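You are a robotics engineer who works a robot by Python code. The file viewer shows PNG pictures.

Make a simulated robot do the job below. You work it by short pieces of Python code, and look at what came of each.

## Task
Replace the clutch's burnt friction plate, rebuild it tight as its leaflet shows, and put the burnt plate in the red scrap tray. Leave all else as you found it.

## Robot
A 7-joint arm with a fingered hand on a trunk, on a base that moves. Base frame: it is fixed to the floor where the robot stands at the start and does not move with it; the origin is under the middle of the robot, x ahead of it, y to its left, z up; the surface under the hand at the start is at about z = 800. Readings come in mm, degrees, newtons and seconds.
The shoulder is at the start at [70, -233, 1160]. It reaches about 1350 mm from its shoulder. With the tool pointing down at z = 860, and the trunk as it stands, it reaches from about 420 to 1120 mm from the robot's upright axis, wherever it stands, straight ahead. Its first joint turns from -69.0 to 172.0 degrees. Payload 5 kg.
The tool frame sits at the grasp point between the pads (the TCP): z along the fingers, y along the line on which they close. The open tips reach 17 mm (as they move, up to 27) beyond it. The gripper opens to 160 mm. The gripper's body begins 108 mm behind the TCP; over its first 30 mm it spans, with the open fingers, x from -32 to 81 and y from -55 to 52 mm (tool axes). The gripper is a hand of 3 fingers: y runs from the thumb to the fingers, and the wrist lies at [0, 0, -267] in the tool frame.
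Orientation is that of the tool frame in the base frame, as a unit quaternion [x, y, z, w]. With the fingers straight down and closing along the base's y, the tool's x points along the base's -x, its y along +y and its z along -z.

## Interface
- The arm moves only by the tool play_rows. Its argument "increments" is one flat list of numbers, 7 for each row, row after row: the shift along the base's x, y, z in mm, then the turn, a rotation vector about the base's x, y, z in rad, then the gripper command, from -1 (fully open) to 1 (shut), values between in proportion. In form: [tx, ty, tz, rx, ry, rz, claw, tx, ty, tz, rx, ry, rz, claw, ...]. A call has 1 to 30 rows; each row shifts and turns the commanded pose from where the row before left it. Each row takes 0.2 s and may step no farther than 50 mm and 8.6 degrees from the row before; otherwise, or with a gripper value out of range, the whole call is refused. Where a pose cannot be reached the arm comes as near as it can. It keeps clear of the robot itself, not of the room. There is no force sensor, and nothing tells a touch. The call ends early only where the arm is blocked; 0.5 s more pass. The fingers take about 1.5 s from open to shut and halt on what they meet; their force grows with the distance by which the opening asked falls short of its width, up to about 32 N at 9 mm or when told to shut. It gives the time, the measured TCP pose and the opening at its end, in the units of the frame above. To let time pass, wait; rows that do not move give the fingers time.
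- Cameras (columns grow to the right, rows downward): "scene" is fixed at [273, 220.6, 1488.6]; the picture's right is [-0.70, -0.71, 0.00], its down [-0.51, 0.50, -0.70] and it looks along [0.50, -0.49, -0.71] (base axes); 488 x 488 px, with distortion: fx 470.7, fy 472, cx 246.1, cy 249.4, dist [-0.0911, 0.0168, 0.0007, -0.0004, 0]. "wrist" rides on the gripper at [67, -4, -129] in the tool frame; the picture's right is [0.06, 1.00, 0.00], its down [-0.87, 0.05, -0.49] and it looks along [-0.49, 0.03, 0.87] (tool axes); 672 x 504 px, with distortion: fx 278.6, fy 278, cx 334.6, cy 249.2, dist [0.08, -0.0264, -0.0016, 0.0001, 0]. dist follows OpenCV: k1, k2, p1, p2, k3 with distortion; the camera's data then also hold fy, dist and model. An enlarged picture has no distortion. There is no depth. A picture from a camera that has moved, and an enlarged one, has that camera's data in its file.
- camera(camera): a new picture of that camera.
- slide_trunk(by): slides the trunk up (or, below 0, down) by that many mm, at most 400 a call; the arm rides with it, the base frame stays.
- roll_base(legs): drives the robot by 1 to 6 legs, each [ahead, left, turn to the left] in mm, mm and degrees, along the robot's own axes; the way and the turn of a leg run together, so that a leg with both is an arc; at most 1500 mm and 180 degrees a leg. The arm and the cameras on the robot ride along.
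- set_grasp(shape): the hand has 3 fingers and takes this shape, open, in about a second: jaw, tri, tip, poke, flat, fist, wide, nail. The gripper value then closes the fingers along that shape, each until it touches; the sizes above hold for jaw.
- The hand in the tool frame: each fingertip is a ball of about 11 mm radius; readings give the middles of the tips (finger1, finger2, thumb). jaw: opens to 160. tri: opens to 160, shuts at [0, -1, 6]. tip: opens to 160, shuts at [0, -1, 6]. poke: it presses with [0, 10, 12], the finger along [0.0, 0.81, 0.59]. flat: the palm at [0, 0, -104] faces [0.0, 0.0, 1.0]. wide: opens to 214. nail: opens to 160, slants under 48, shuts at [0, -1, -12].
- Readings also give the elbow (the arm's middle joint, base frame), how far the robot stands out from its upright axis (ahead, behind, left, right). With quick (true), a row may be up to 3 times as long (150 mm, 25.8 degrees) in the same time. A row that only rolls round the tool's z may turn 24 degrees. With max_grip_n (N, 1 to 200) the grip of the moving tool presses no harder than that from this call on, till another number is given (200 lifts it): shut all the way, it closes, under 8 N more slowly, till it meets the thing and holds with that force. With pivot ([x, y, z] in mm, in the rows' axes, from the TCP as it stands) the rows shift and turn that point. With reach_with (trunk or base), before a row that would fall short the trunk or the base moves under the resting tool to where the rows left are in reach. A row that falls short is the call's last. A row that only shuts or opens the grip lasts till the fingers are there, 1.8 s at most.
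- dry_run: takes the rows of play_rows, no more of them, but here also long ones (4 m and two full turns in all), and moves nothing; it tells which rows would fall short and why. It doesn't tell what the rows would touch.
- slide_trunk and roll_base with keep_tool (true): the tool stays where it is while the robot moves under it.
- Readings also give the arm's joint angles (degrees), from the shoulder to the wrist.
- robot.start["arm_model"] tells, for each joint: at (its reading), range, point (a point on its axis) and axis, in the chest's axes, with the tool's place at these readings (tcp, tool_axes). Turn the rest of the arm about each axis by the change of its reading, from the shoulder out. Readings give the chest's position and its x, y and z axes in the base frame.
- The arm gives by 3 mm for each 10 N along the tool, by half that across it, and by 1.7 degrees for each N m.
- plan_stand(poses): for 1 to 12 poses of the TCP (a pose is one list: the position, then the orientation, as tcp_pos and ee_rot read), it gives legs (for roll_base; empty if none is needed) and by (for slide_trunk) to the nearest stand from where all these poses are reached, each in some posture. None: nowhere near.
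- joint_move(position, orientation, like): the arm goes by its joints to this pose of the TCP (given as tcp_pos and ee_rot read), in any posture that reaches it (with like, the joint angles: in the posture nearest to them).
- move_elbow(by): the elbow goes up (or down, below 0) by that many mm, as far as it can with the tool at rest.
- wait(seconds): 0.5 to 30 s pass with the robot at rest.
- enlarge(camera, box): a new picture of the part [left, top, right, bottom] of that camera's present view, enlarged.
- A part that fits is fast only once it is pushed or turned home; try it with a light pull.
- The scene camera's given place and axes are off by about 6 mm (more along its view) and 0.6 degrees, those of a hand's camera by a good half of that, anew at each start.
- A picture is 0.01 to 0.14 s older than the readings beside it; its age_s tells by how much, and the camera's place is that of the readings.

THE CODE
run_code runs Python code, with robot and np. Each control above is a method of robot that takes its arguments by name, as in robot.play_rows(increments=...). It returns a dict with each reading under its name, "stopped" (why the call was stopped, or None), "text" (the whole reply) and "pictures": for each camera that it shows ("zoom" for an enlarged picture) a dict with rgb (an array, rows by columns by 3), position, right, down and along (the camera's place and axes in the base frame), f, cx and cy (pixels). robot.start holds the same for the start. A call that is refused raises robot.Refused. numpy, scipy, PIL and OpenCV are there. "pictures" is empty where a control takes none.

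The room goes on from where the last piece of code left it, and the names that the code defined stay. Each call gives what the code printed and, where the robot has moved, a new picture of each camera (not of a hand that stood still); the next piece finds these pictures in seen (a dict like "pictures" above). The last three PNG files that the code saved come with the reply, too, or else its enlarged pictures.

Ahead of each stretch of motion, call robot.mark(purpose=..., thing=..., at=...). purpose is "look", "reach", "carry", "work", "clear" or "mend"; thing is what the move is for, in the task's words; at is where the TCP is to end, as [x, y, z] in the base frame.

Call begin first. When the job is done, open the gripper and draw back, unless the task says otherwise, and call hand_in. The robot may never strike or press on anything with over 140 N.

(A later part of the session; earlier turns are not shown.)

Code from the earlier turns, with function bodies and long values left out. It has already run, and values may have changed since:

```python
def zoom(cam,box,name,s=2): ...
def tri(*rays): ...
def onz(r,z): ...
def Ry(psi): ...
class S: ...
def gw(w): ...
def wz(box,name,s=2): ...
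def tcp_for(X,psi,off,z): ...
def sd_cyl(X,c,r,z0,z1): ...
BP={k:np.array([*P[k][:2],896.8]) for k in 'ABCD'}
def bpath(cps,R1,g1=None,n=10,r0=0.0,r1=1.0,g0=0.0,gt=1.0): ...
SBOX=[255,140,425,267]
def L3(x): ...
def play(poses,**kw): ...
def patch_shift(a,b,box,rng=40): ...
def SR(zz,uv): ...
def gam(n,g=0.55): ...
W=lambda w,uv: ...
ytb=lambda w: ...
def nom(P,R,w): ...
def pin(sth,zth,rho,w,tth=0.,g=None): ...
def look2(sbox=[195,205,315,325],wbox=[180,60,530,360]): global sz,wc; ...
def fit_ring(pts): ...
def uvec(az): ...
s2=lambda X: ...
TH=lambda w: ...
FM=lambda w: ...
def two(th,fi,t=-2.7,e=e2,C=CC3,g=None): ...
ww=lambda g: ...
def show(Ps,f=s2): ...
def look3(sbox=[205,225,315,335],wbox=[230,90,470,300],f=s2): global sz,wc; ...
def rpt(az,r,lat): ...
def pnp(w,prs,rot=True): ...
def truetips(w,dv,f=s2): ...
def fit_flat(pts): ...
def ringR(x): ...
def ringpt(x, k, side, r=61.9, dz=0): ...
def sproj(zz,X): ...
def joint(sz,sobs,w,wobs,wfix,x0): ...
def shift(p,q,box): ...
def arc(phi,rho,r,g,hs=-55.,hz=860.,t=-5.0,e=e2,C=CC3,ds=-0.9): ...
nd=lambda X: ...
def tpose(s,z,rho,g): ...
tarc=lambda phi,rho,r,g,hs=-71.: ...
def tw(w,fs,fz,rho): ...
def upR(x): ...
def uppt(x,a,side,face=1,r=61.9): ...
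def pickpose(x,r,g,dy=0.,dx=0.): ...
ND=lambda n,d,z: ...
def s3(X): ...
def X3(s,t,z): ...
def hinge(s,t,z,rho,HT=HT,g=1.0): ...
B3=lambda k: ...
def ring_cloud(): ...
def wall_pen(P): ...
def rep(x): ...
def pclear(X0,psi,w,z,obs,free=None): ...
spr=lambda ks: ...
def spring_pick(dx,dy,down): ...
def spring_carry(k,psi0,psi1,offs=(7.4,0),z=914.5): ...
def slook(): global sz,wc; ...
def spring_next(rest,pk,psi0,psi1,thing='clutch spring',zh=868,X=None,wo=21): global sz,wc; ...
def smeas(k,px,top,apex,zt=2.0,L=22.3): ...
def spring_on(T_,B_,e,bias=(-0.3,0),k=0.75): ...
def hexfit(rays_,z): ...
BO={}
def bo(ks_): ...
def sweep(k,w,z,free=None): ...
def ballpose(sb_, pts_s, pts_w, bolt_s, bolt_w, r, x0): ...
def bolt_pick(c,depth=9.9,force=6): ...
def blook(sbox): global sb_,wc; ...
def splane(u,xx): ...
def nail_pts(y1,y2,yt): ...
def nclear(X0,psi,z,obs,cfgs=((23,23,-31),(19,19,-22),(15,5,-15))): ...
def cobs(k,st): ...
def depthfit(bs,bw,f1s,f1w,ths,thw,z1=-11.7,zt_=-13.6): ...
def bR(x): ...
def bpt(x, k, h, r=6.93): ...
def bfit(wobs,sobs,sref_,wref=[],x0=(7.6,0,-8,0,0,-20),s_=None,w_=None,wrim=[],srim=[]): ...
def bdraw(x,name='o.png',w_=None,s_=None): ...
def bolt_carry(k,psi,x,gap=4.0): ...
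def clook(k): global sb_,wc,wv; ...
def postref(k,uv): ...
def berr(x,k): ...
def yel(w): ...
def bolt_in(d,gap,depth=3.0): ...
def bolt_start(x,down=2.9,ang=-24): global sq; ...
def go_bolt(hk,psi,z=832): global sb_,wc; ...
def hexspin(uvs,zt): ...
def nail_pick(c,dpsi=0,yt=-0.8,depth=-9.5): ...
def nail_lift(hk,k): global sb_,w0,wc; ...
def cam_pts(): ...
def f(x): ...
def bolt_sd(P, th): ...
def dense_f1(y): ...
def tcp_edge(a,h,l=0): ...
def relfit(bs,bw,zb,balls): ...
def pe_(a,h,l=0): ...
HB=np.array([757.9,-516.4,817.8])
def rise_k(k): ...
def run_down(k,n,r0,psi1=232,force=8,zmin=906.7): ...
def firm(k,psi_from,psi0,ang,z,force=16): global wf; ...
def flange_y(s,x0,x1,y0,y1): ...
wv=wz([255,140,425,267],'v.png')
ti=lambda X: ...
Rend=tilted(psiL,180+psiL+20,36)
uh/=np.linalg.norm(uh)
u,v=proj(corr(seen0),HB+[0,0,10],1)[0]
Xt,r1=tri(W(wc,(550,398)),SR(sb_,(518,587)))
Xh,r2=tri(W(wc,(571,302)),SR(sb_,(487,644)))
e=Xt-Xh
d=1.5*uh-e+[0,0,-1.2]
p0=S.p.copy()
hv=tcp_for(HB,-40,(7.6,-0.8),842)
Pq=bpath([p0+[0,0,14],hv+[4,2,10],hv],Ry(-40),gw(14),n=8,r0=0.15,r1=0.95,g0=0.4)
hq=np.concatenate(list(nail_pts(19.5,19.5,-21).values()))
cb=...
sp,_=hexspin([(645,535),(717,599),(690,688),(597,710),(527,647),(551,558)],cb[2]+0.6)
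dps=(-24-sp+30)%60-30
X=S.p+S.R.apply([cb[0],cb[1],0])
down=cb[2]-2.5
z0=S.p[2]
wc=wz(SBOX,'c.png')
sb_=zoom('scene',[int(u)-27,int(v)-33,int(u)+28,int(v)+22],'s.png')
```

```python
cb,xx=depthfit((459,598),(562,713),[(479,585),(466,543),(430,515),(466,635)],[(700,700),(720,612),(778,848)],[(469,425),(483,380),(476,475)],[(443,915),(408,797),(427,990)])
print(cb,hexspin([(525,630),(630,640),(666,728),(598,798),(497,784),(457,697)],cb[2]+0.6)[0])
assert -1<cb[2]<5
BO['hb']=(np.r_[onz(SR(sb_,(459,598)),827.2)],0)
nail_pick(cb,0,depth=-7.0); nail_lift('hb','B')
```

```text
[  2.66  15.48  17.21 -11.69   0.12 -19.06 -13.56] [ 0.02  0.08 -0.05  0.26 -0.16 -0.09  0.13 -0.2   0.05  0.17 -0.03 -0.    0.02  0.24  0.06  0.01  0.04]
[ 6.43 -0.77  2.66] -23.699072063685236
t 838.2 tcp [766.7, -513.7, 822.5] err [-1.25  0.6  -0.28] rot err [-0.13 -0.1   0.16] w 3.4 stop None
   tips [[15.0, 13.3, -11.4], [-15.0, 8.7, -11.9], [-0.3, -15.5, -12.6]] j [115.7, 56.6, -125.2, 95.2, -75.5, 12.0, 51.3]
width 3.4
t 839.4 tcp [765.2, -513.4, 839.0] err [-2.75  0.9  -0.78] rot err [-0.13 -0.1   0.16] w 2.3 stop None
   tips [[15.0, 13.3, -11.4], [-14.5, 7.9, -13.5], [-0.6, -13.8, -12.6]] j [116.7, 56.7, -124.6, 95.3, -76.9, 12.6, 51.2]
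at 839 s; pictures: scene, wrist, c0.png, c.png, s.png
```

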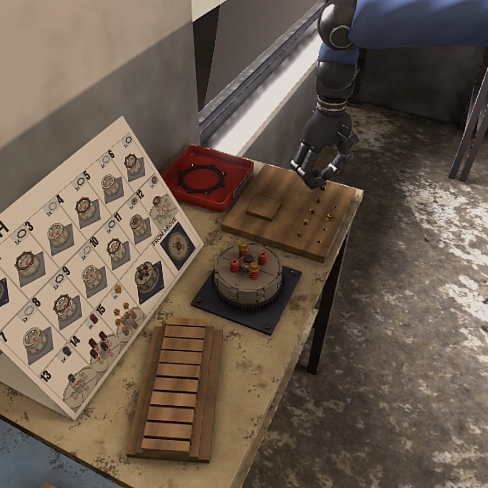

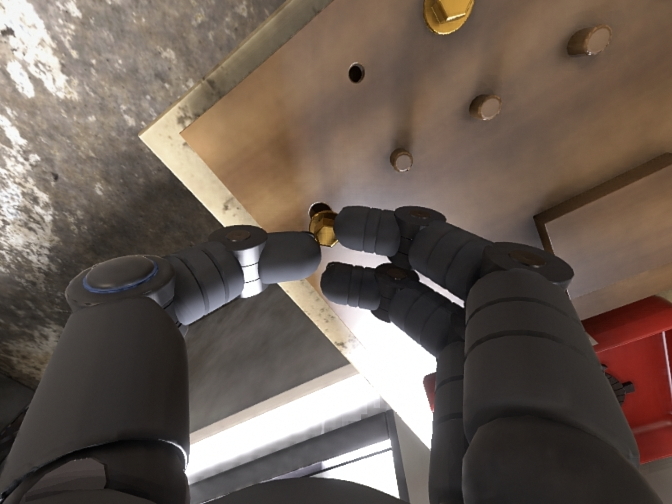

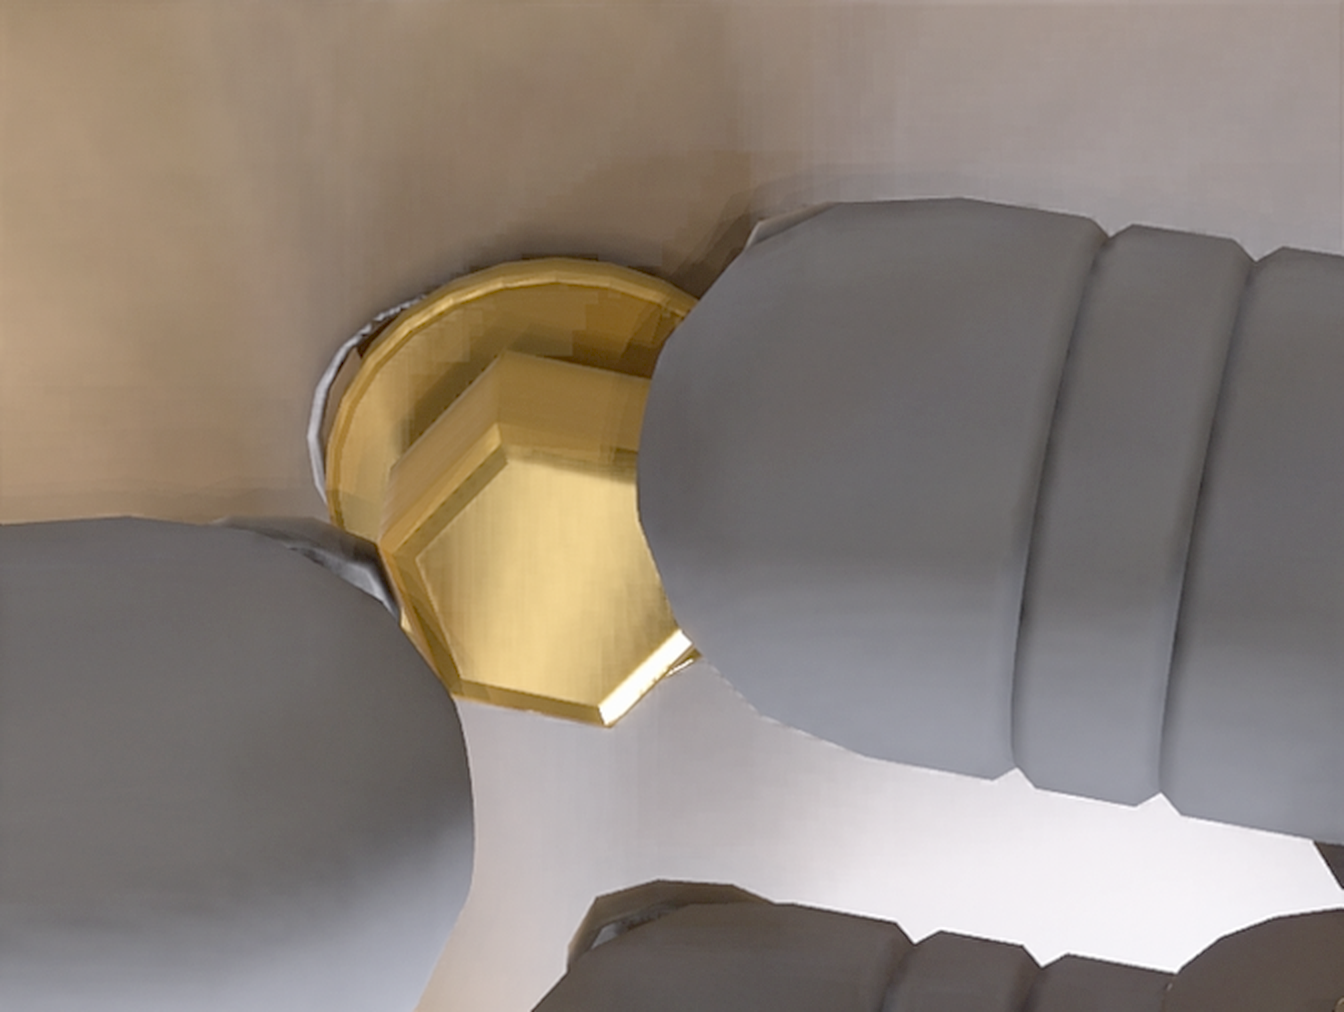

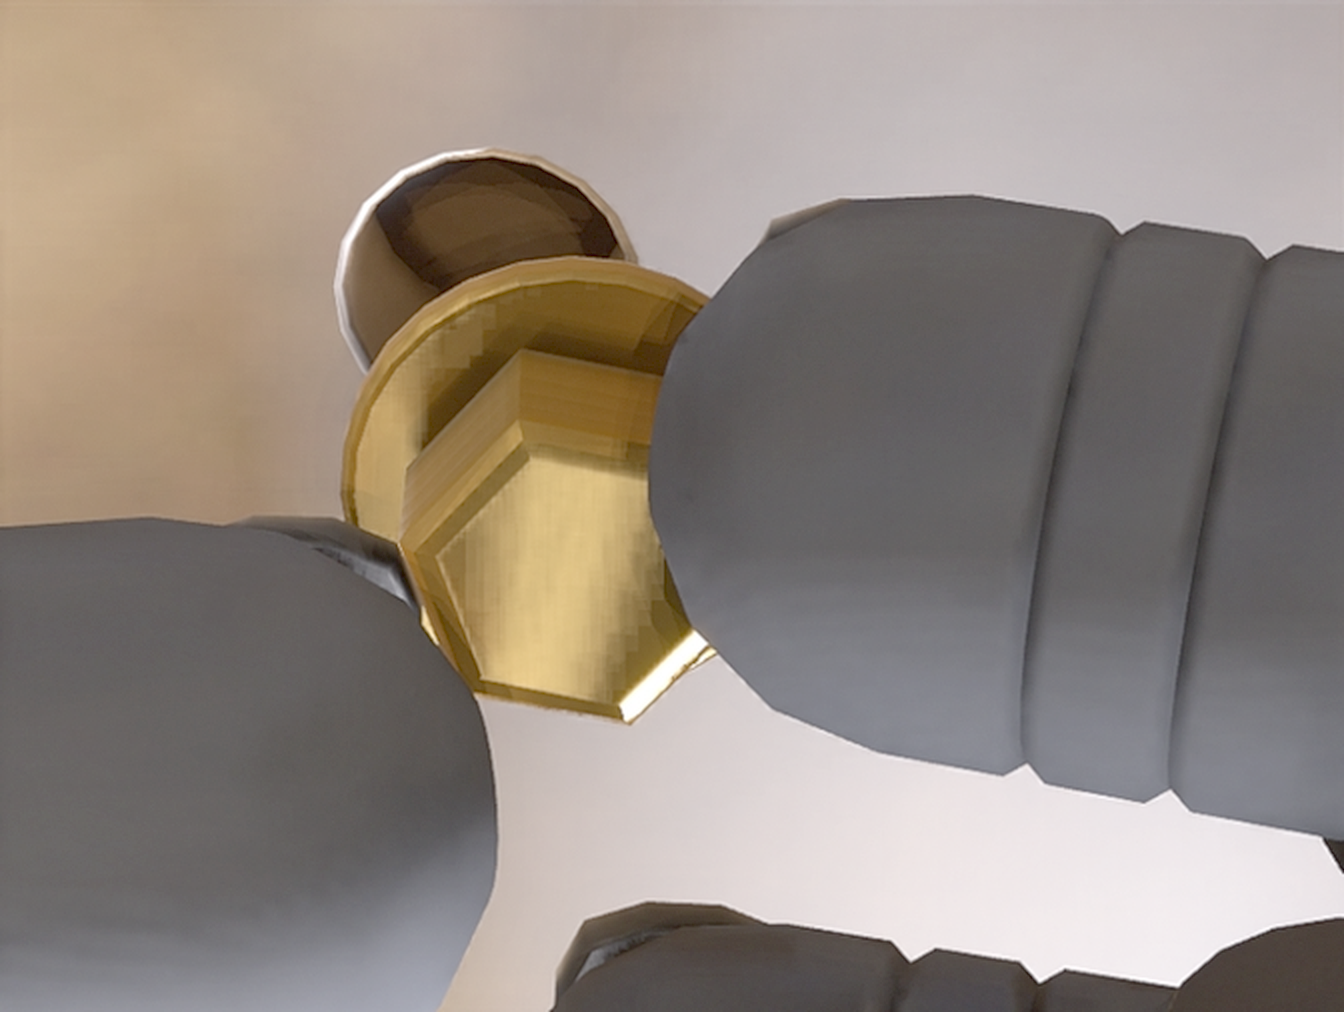

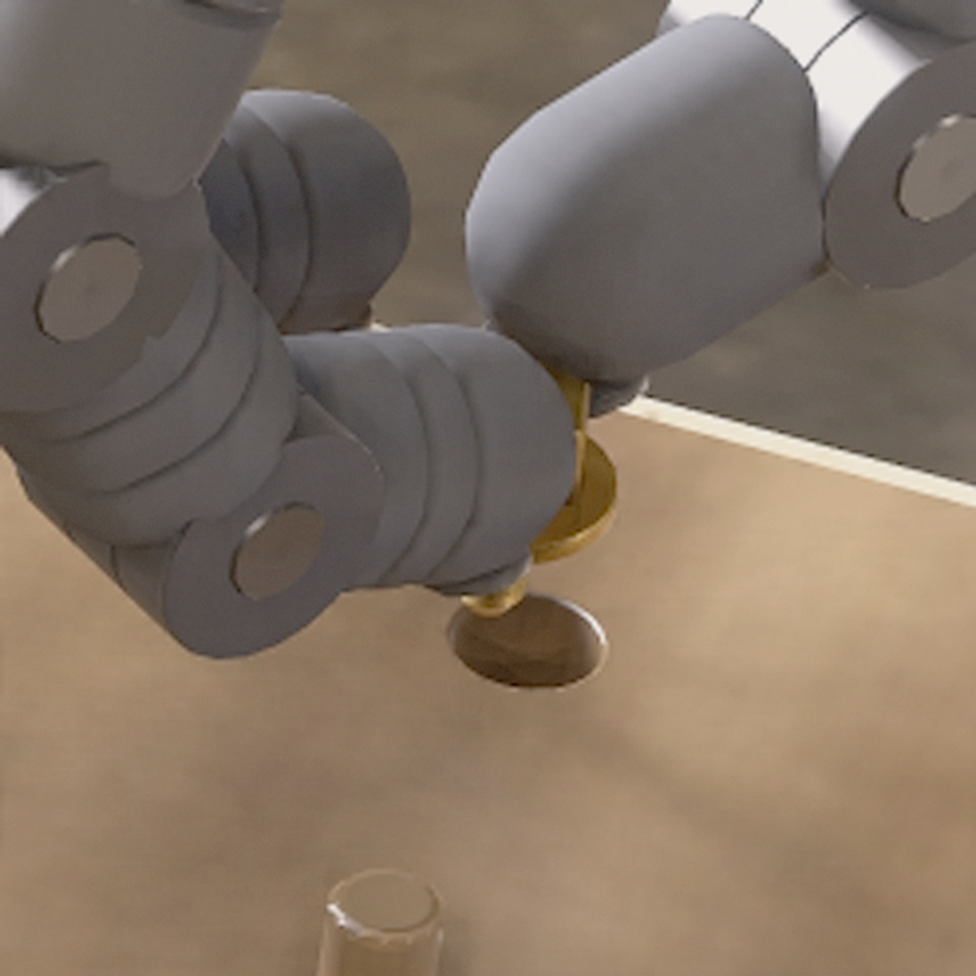

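```python
for k,st in (('B',dict(A=0,D=0)),('C',dict(A=0,D=0,B=5.0))):
    for z_ in (896,894.5):
        print(k,z_,{a:nclear(BP[k],a,z_,cobs(k,st),cfgs=((18,18,-20),(13,8,-14))) for a in range(-95,-20,8)})
```

```text
B 896 {-95: (2.9, 'f1'), -87: (3.3, 'f1'), -79: (3.8, 'f1'), -71: (4.4, 'f1'), -63: (5.9, 'f1'), -55: (6.1, 'f2'), -47: (3.2, 'f2'), -39: (1.3, 'f2'), -31: (0.9, 'f2'), -23: (-0.4, 'f2')}
B 894.5 {-95: (2.6, 'f1'), -87: (2.3, 'f1'), -79: (2.3, 'f1'), -71: (3.0, 'f1'), -63: (4.6, 'f1'), -55: (4.8, 'f2'), -47: (2.6, 'f2'), -39: (-0.1, 'f2'), -31: (-0.3, 'f2'), -23: (-1.4, 'f2')}
C 896 {-95: (-1.3, 'f2'), -87: (0.4, 'f2'), -79: (1.9, 'f2'), -71: (2.6, 'th'), -63: (4.0, 'th'), -55: (3.9, 'th'), -47: (3.8, 'th'), -39: (4.0, 'th'), -31: (3.8, 'th'), -23: (4.6, 'th')}
C 894.5 {-95: (-1.3, 'f2'), -87: (0.4, 'f2'), -79: (0.9, 'th'), -71: (1.8, 'th'), -63: (3.7, 'th'), -55: (2.5, 'th'), -47: (2.3, 'th'), -39: (2.5, 'th'), -31: (2.4, 'th'), -23: (3.1, 'th')}
at 839 s; pictures: none, as the robot has not moved
```

```python
xb=np.array([7.3,0.0,-5.8,0.8,2.2,-21.])
bolt_carry('B',-56,xb,gap=4.5); clook('B')
```

```text
[(329, 837), (320, 852), (301, 869), (271, 884), (232, 897), (188, 906), (144, 912), (105, 914), (73, 914), (51, 911), (37, 906), (30, 901), (27, 896), (27, 892)]
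t 842.8 tcp [666.7, -222.6, 905.6] err [-2.7   0.1  -0.99] rot err [0.05 0.39 0.2 ] w 2.3 stop None
   tips [[15.0, 13.3, -11.4], [-14.5, 7.9, -13.5], [-0.6, -13.8, -12.6]] j [124.1, 40.2, -122.2, 120.3, -70.7, 15.5, 131.6]
at 843 s; pictures: scene, wrist, v.png, c.png, s.png
```

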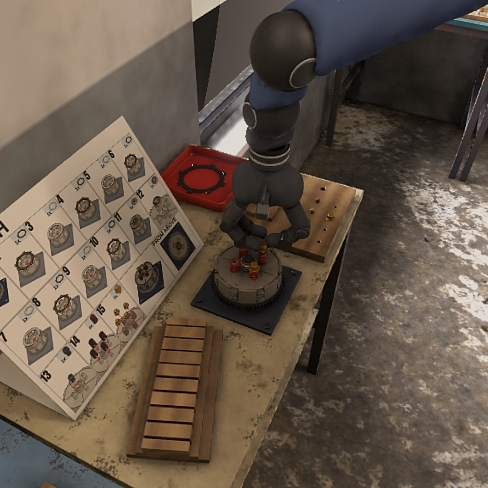

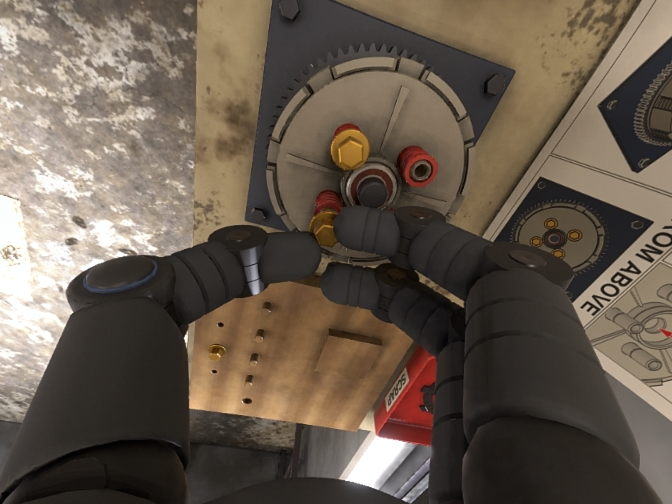

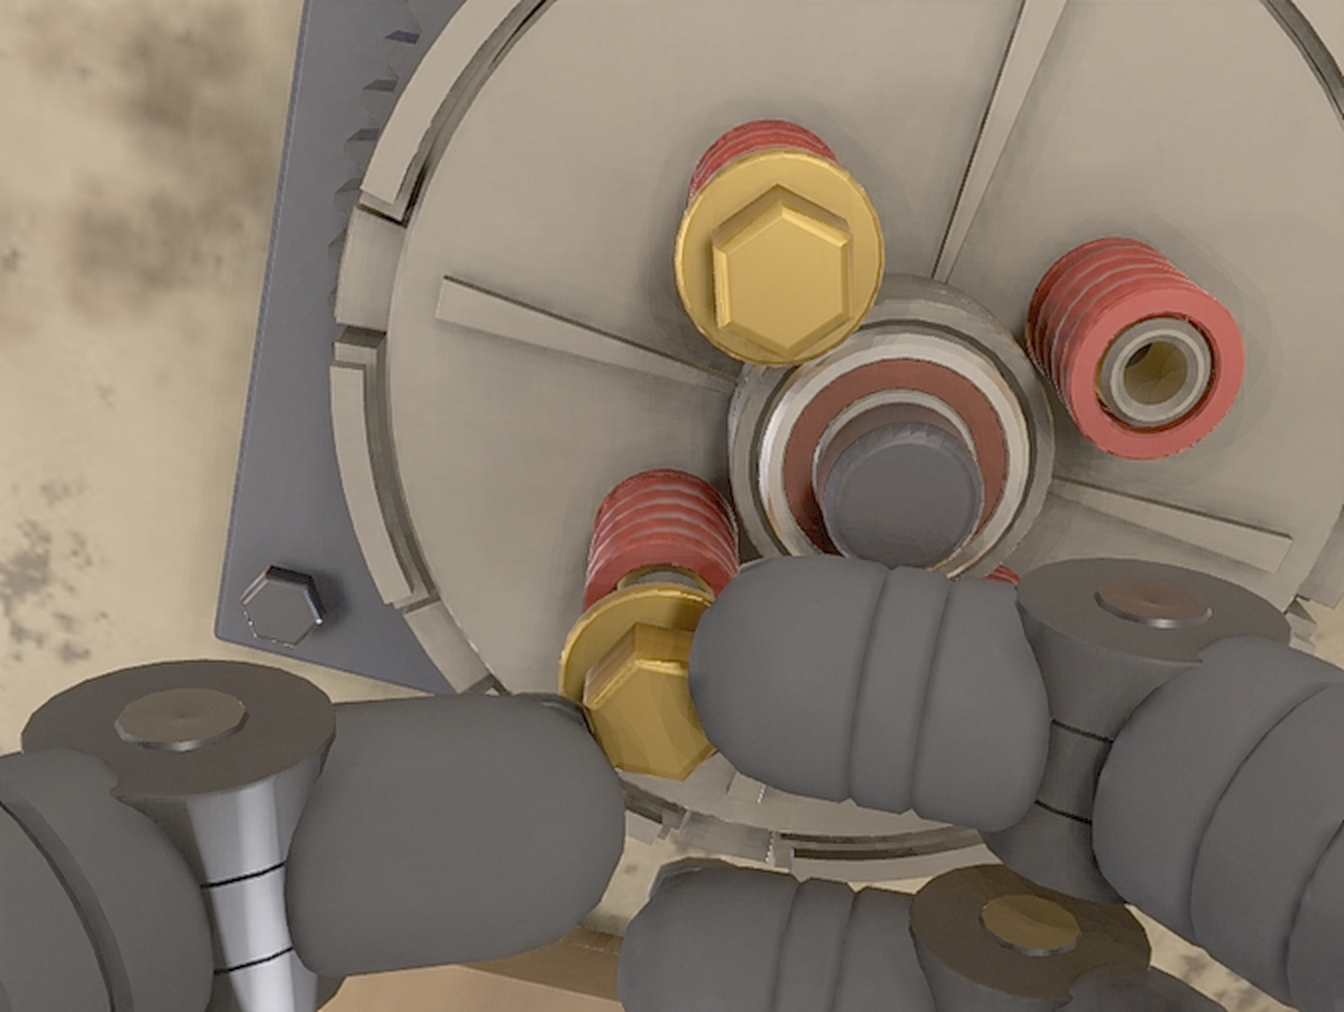

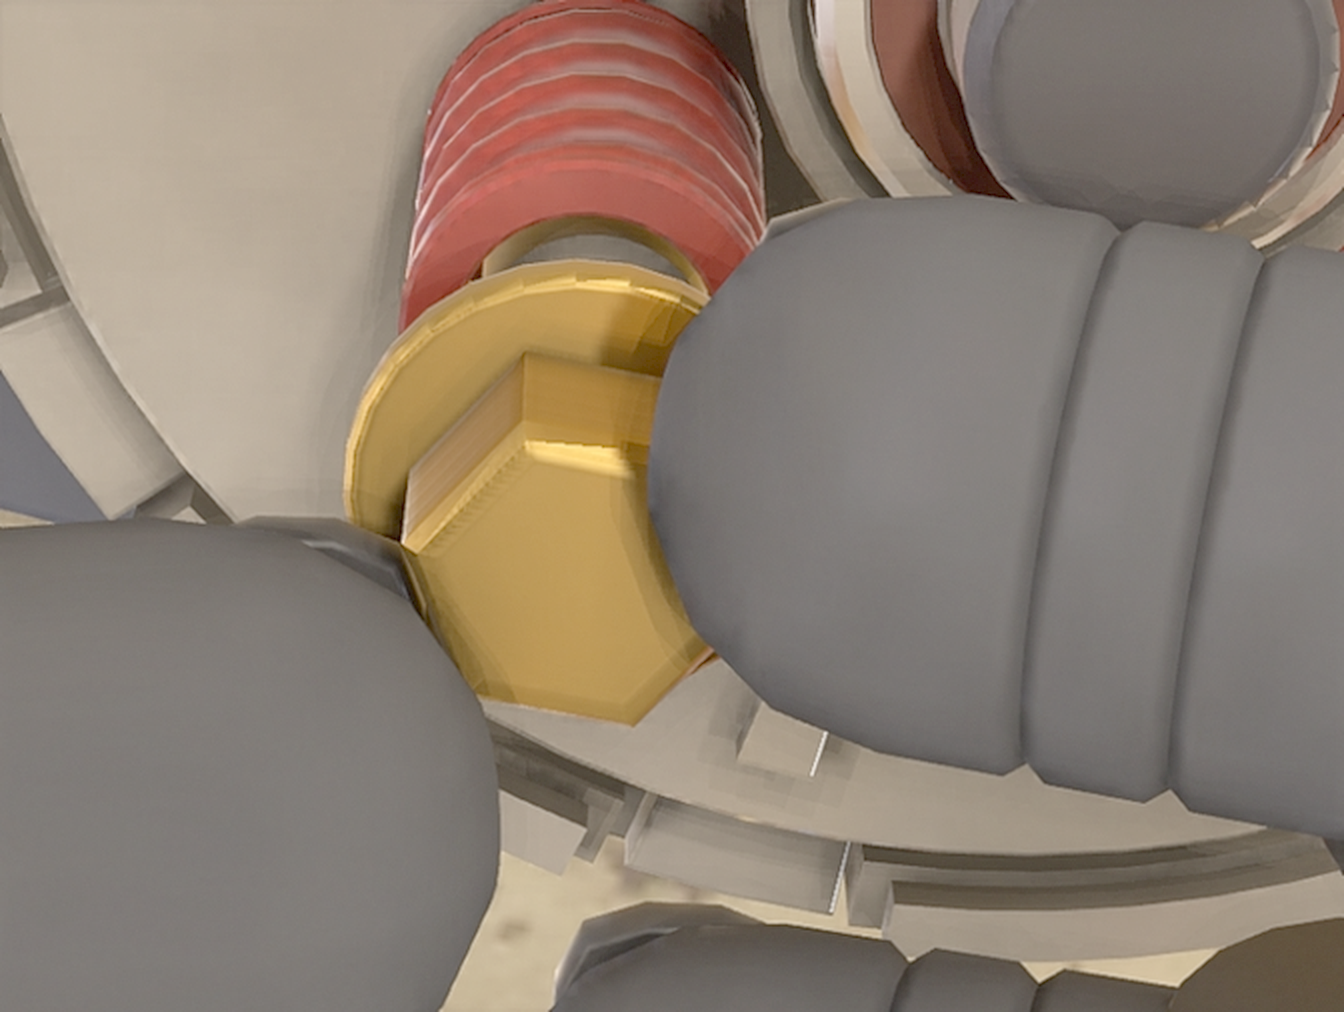

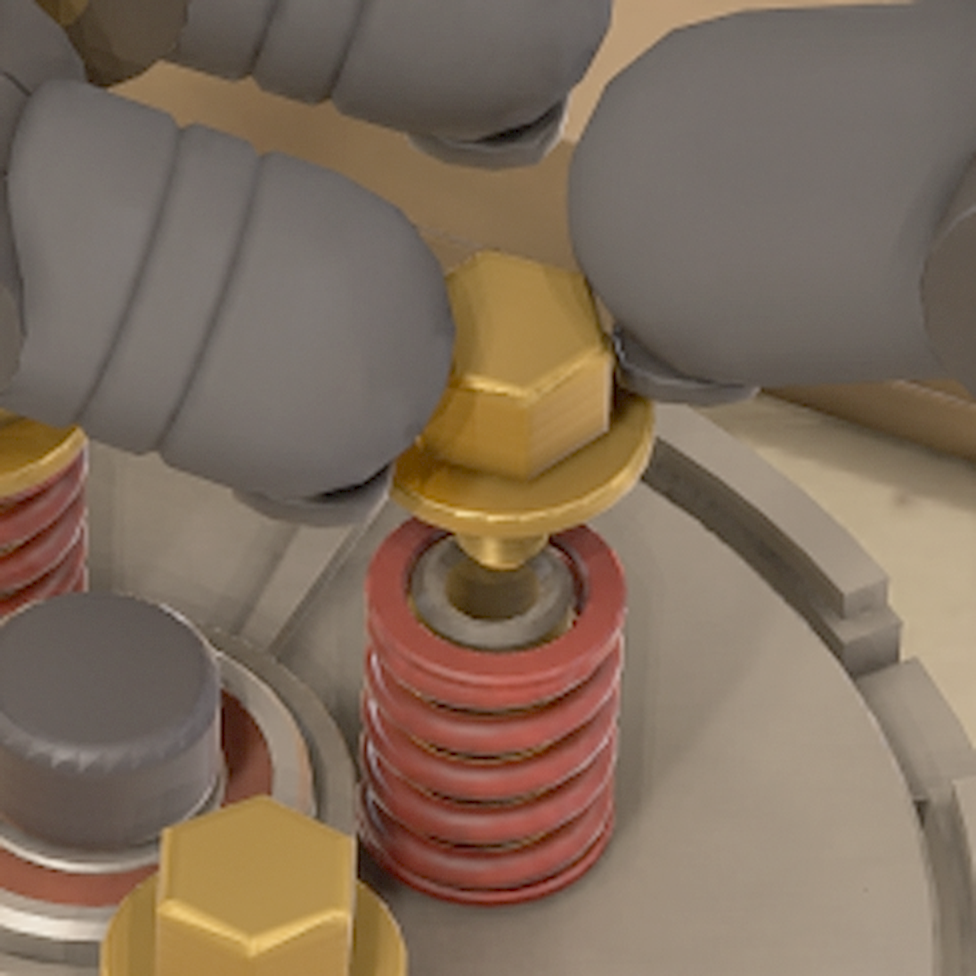

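```python
wo_=[((524,430),(0,0.6)),((402,544),(-1,0.6)),((634,727),(3,0.6)),((478,696),(4,0.6)),((526,353),(0,8)),((410,468),(-1,8))]
wr_=[((575,260),(9.6,9.5)),((344,485),(9.0,9.5))]
xb=bfit(wo_,[((528,398),(0,0.6)),((613,355),(-1,0.6)),((485,251),(3,0.4)),((527,478),(0,8)),((607,432),(-1,8)),((502,553),(0,20.6,0))],((493,586),B3('B')),
        wref=[(wv,(1155,370),B3('C')),(wv,(783,281),np.r_[BP['D'][:2],896.7])],wrim=wr_,srim=[((654,425),(8.8,9.5)),((505,537),(9.6,9.5)),((392,490),(8.8,9.5))],x0=xb[:6])
et_,eh_=berr(xb,'B')
assert np.abs(et_[:2]).max()<1.8 and 1.5<et_[2]<6
p0=S.p.copy(); d=np.array([-et_[0],-et_[1],-(et_[2]-0.8)])
play([(p0+d*np.array([a,a,b]),S.R,1.0) for a,b in ((0.8,0.4),(1,1))])
clook('B')
```

```text
top [ 6.72  0.35 -5.23] tilt [1.8 2. ] spin -22 tip [ 7.46 -0.32 15.34] dv [ 0.17 -0.19  1.02] rms 0.80
tip-post [-0.91  0.08  4.11] top-post [-0.5   0.36 24.71] true-cmd [-1.1  0.7  0.1]
t 843.5 tcp [669.4, -221.8, 903.2] err [-0.91  0.98 -0.07] rot err [0.05 0.39 0.2 ] w 2.3 stop None
   tips [[15.0, 13.3, -11.4], [-14.5, 7.9, -13.5], [-0.6, -13.8, -12.6]] j [123.8, 40.1, -122.2, 120.0, -70.6, 15.3, 131.4]
at 844 s; pictures: scene, wrist, v.png, c.png, s.png
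```

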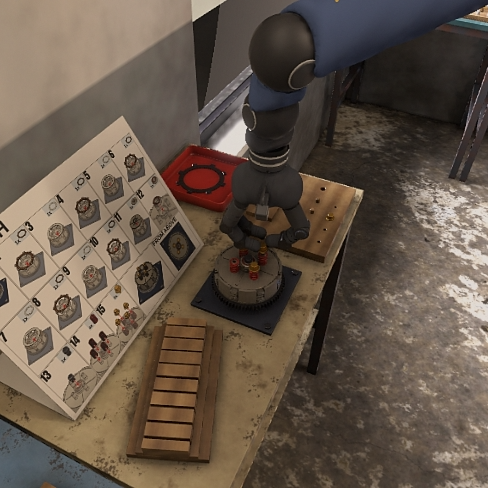

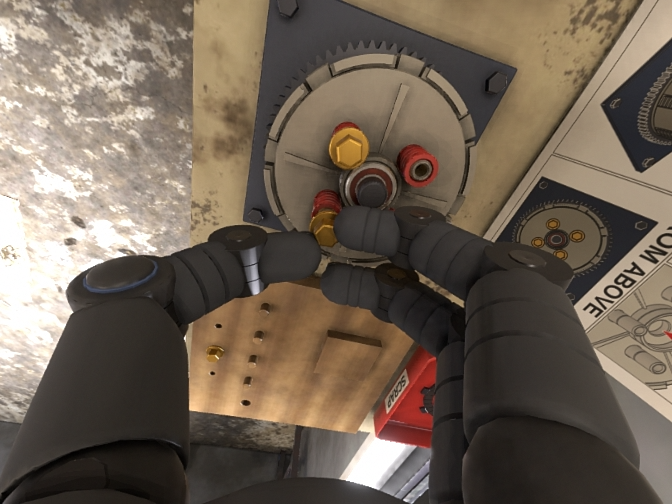

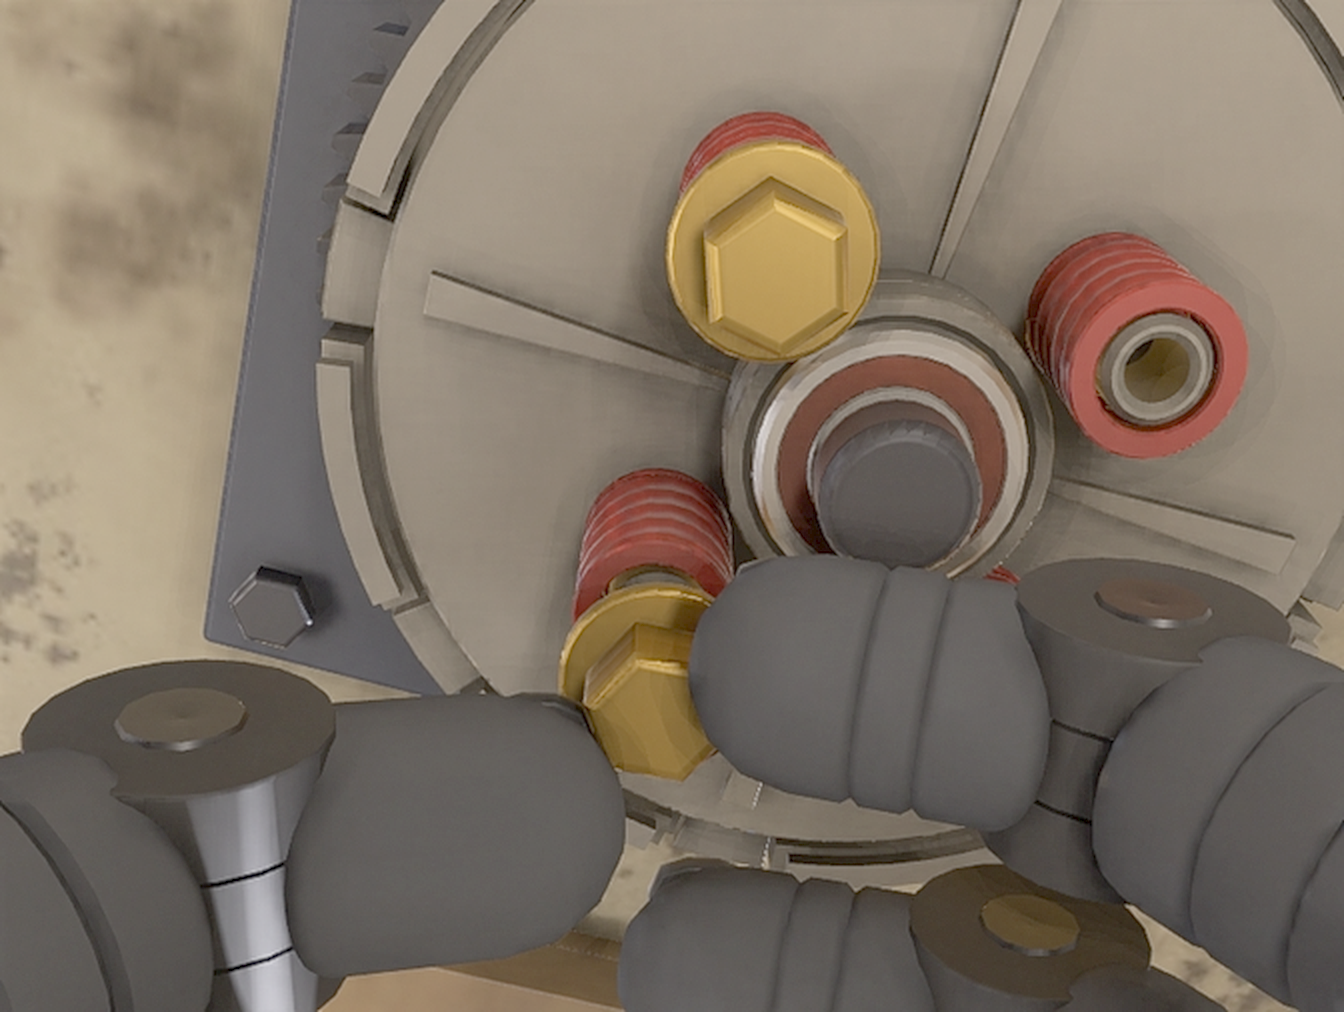

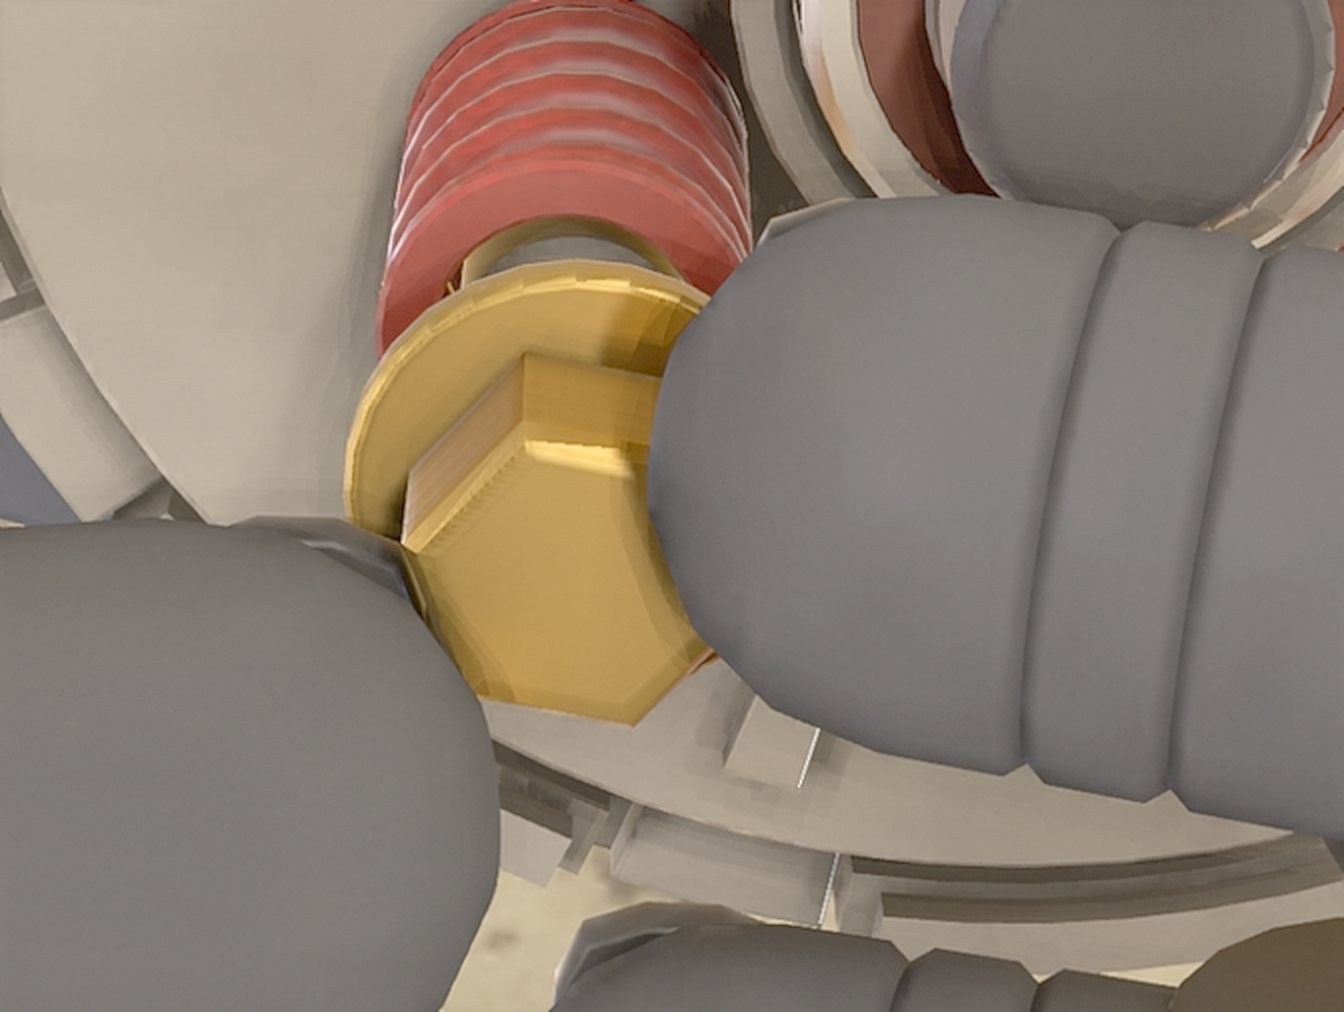

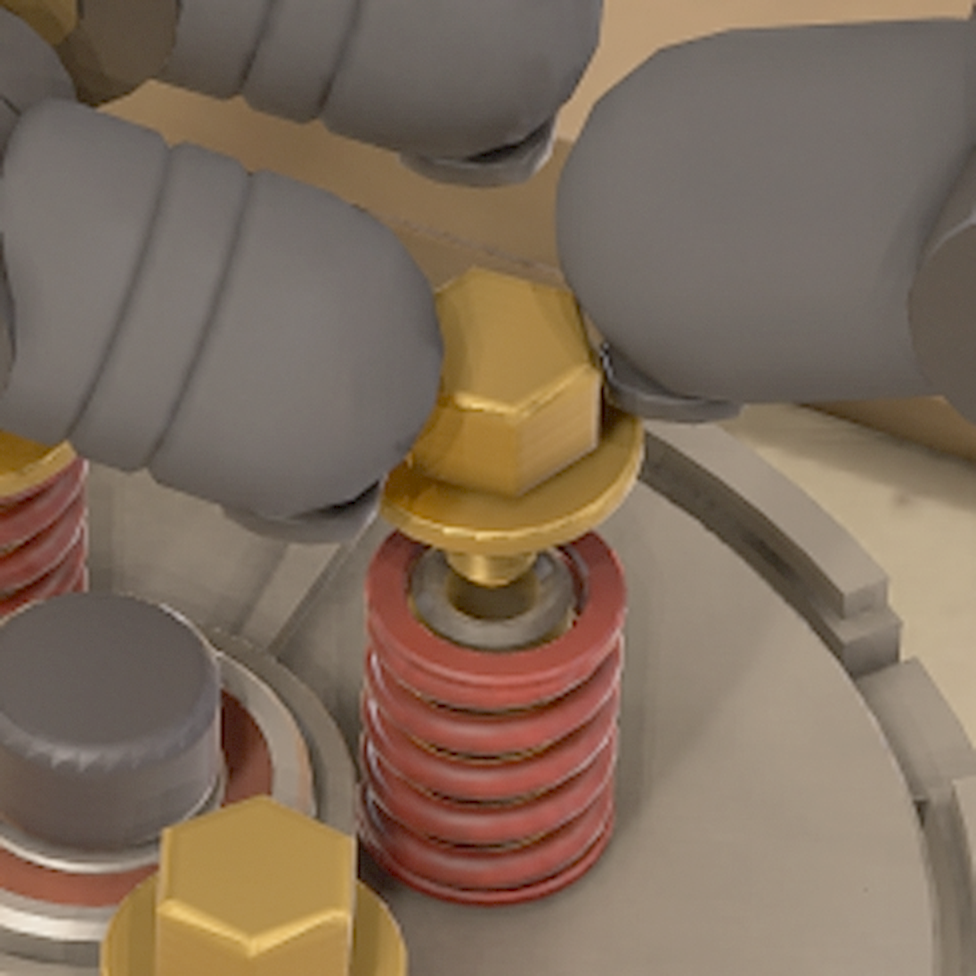

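```python
sh=lambda L,d: [((q[0]+d[0],q[1]+d[1]),k) for q,k in L]
so_=[((528,398),(0,0.6)),((613,355),(-1,0.6)),((485,251),(3,0.4)),((527,478),(0,8)),((607,432),(-1,8)),((502,553),(0,20.6,0))]
sr_=[((654,425),(8.8,9.5)),((505,537),(9.6,9.5)),((392,490),(8.8,9.5))]
xb=bfit(wo_,sh(so_,(-10.3,17)),((493,586),B3('B')),
        wref=[(wv,(1156,367),B3('C')),(wv,(777,274),np.r_[BP['D'][:2],896.7])],wrim=wr_,srim=sh(sr_,(-10.3,17)),x0=xb[:6])
et_,eh_=berr(xb,'B'); print('in tool',wc['Rt'].inv().apply([et_[0],et_[1],0]))
```

```text
top [ 6.62  0.34 -5.02] tilt [1.9 2. ] spin -22 tip [ 7.34 -0.34 15.56] dv [-1.1  -0.31  0.86] rms 0.79
tip-post [ 0.4  -0.44  1.22] top-post [ 0.84 -0.22 21.81] true-cmd [-0.8  0.3  0.7]
in tool [-0.59  0.08  0.02]
at 844 s; pictures: none, as the robot has not moved
```

```python
p0=S.p.copy(); d=np.array([-0.45,0.5,0])
play([(p0+d+[0,0,-z_],S.R,1.0) for z_ in (0.4,1.8,3.3)])
w1=wc; s1=sb_; clook('B'); print(patch_shift(w1,wc,(400,350,630,720),rng=30),patch_shift(s1,sb_,(440,380,620,520),rng=60))
```

```text
t 844.5 tcp [668.7, -221.8, 900.1] err [-1.16  0.48  0.13] rot err [0.05 0.39 0.2 ] w 2.3 stop None
   tips [[15.0, 13.3, -11.4], [-14.5, 7.9, -13.5], [-0.6, -13.8, -12.6]] j [123.5, 40.1, -122.2, 120.1, -70.5, 15.0, 131.5]
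(0, -3, 0.98) (-5, 48, 0.95)
at 845 s; pictures: scene, wrist, v.png, c.png, s.png
```

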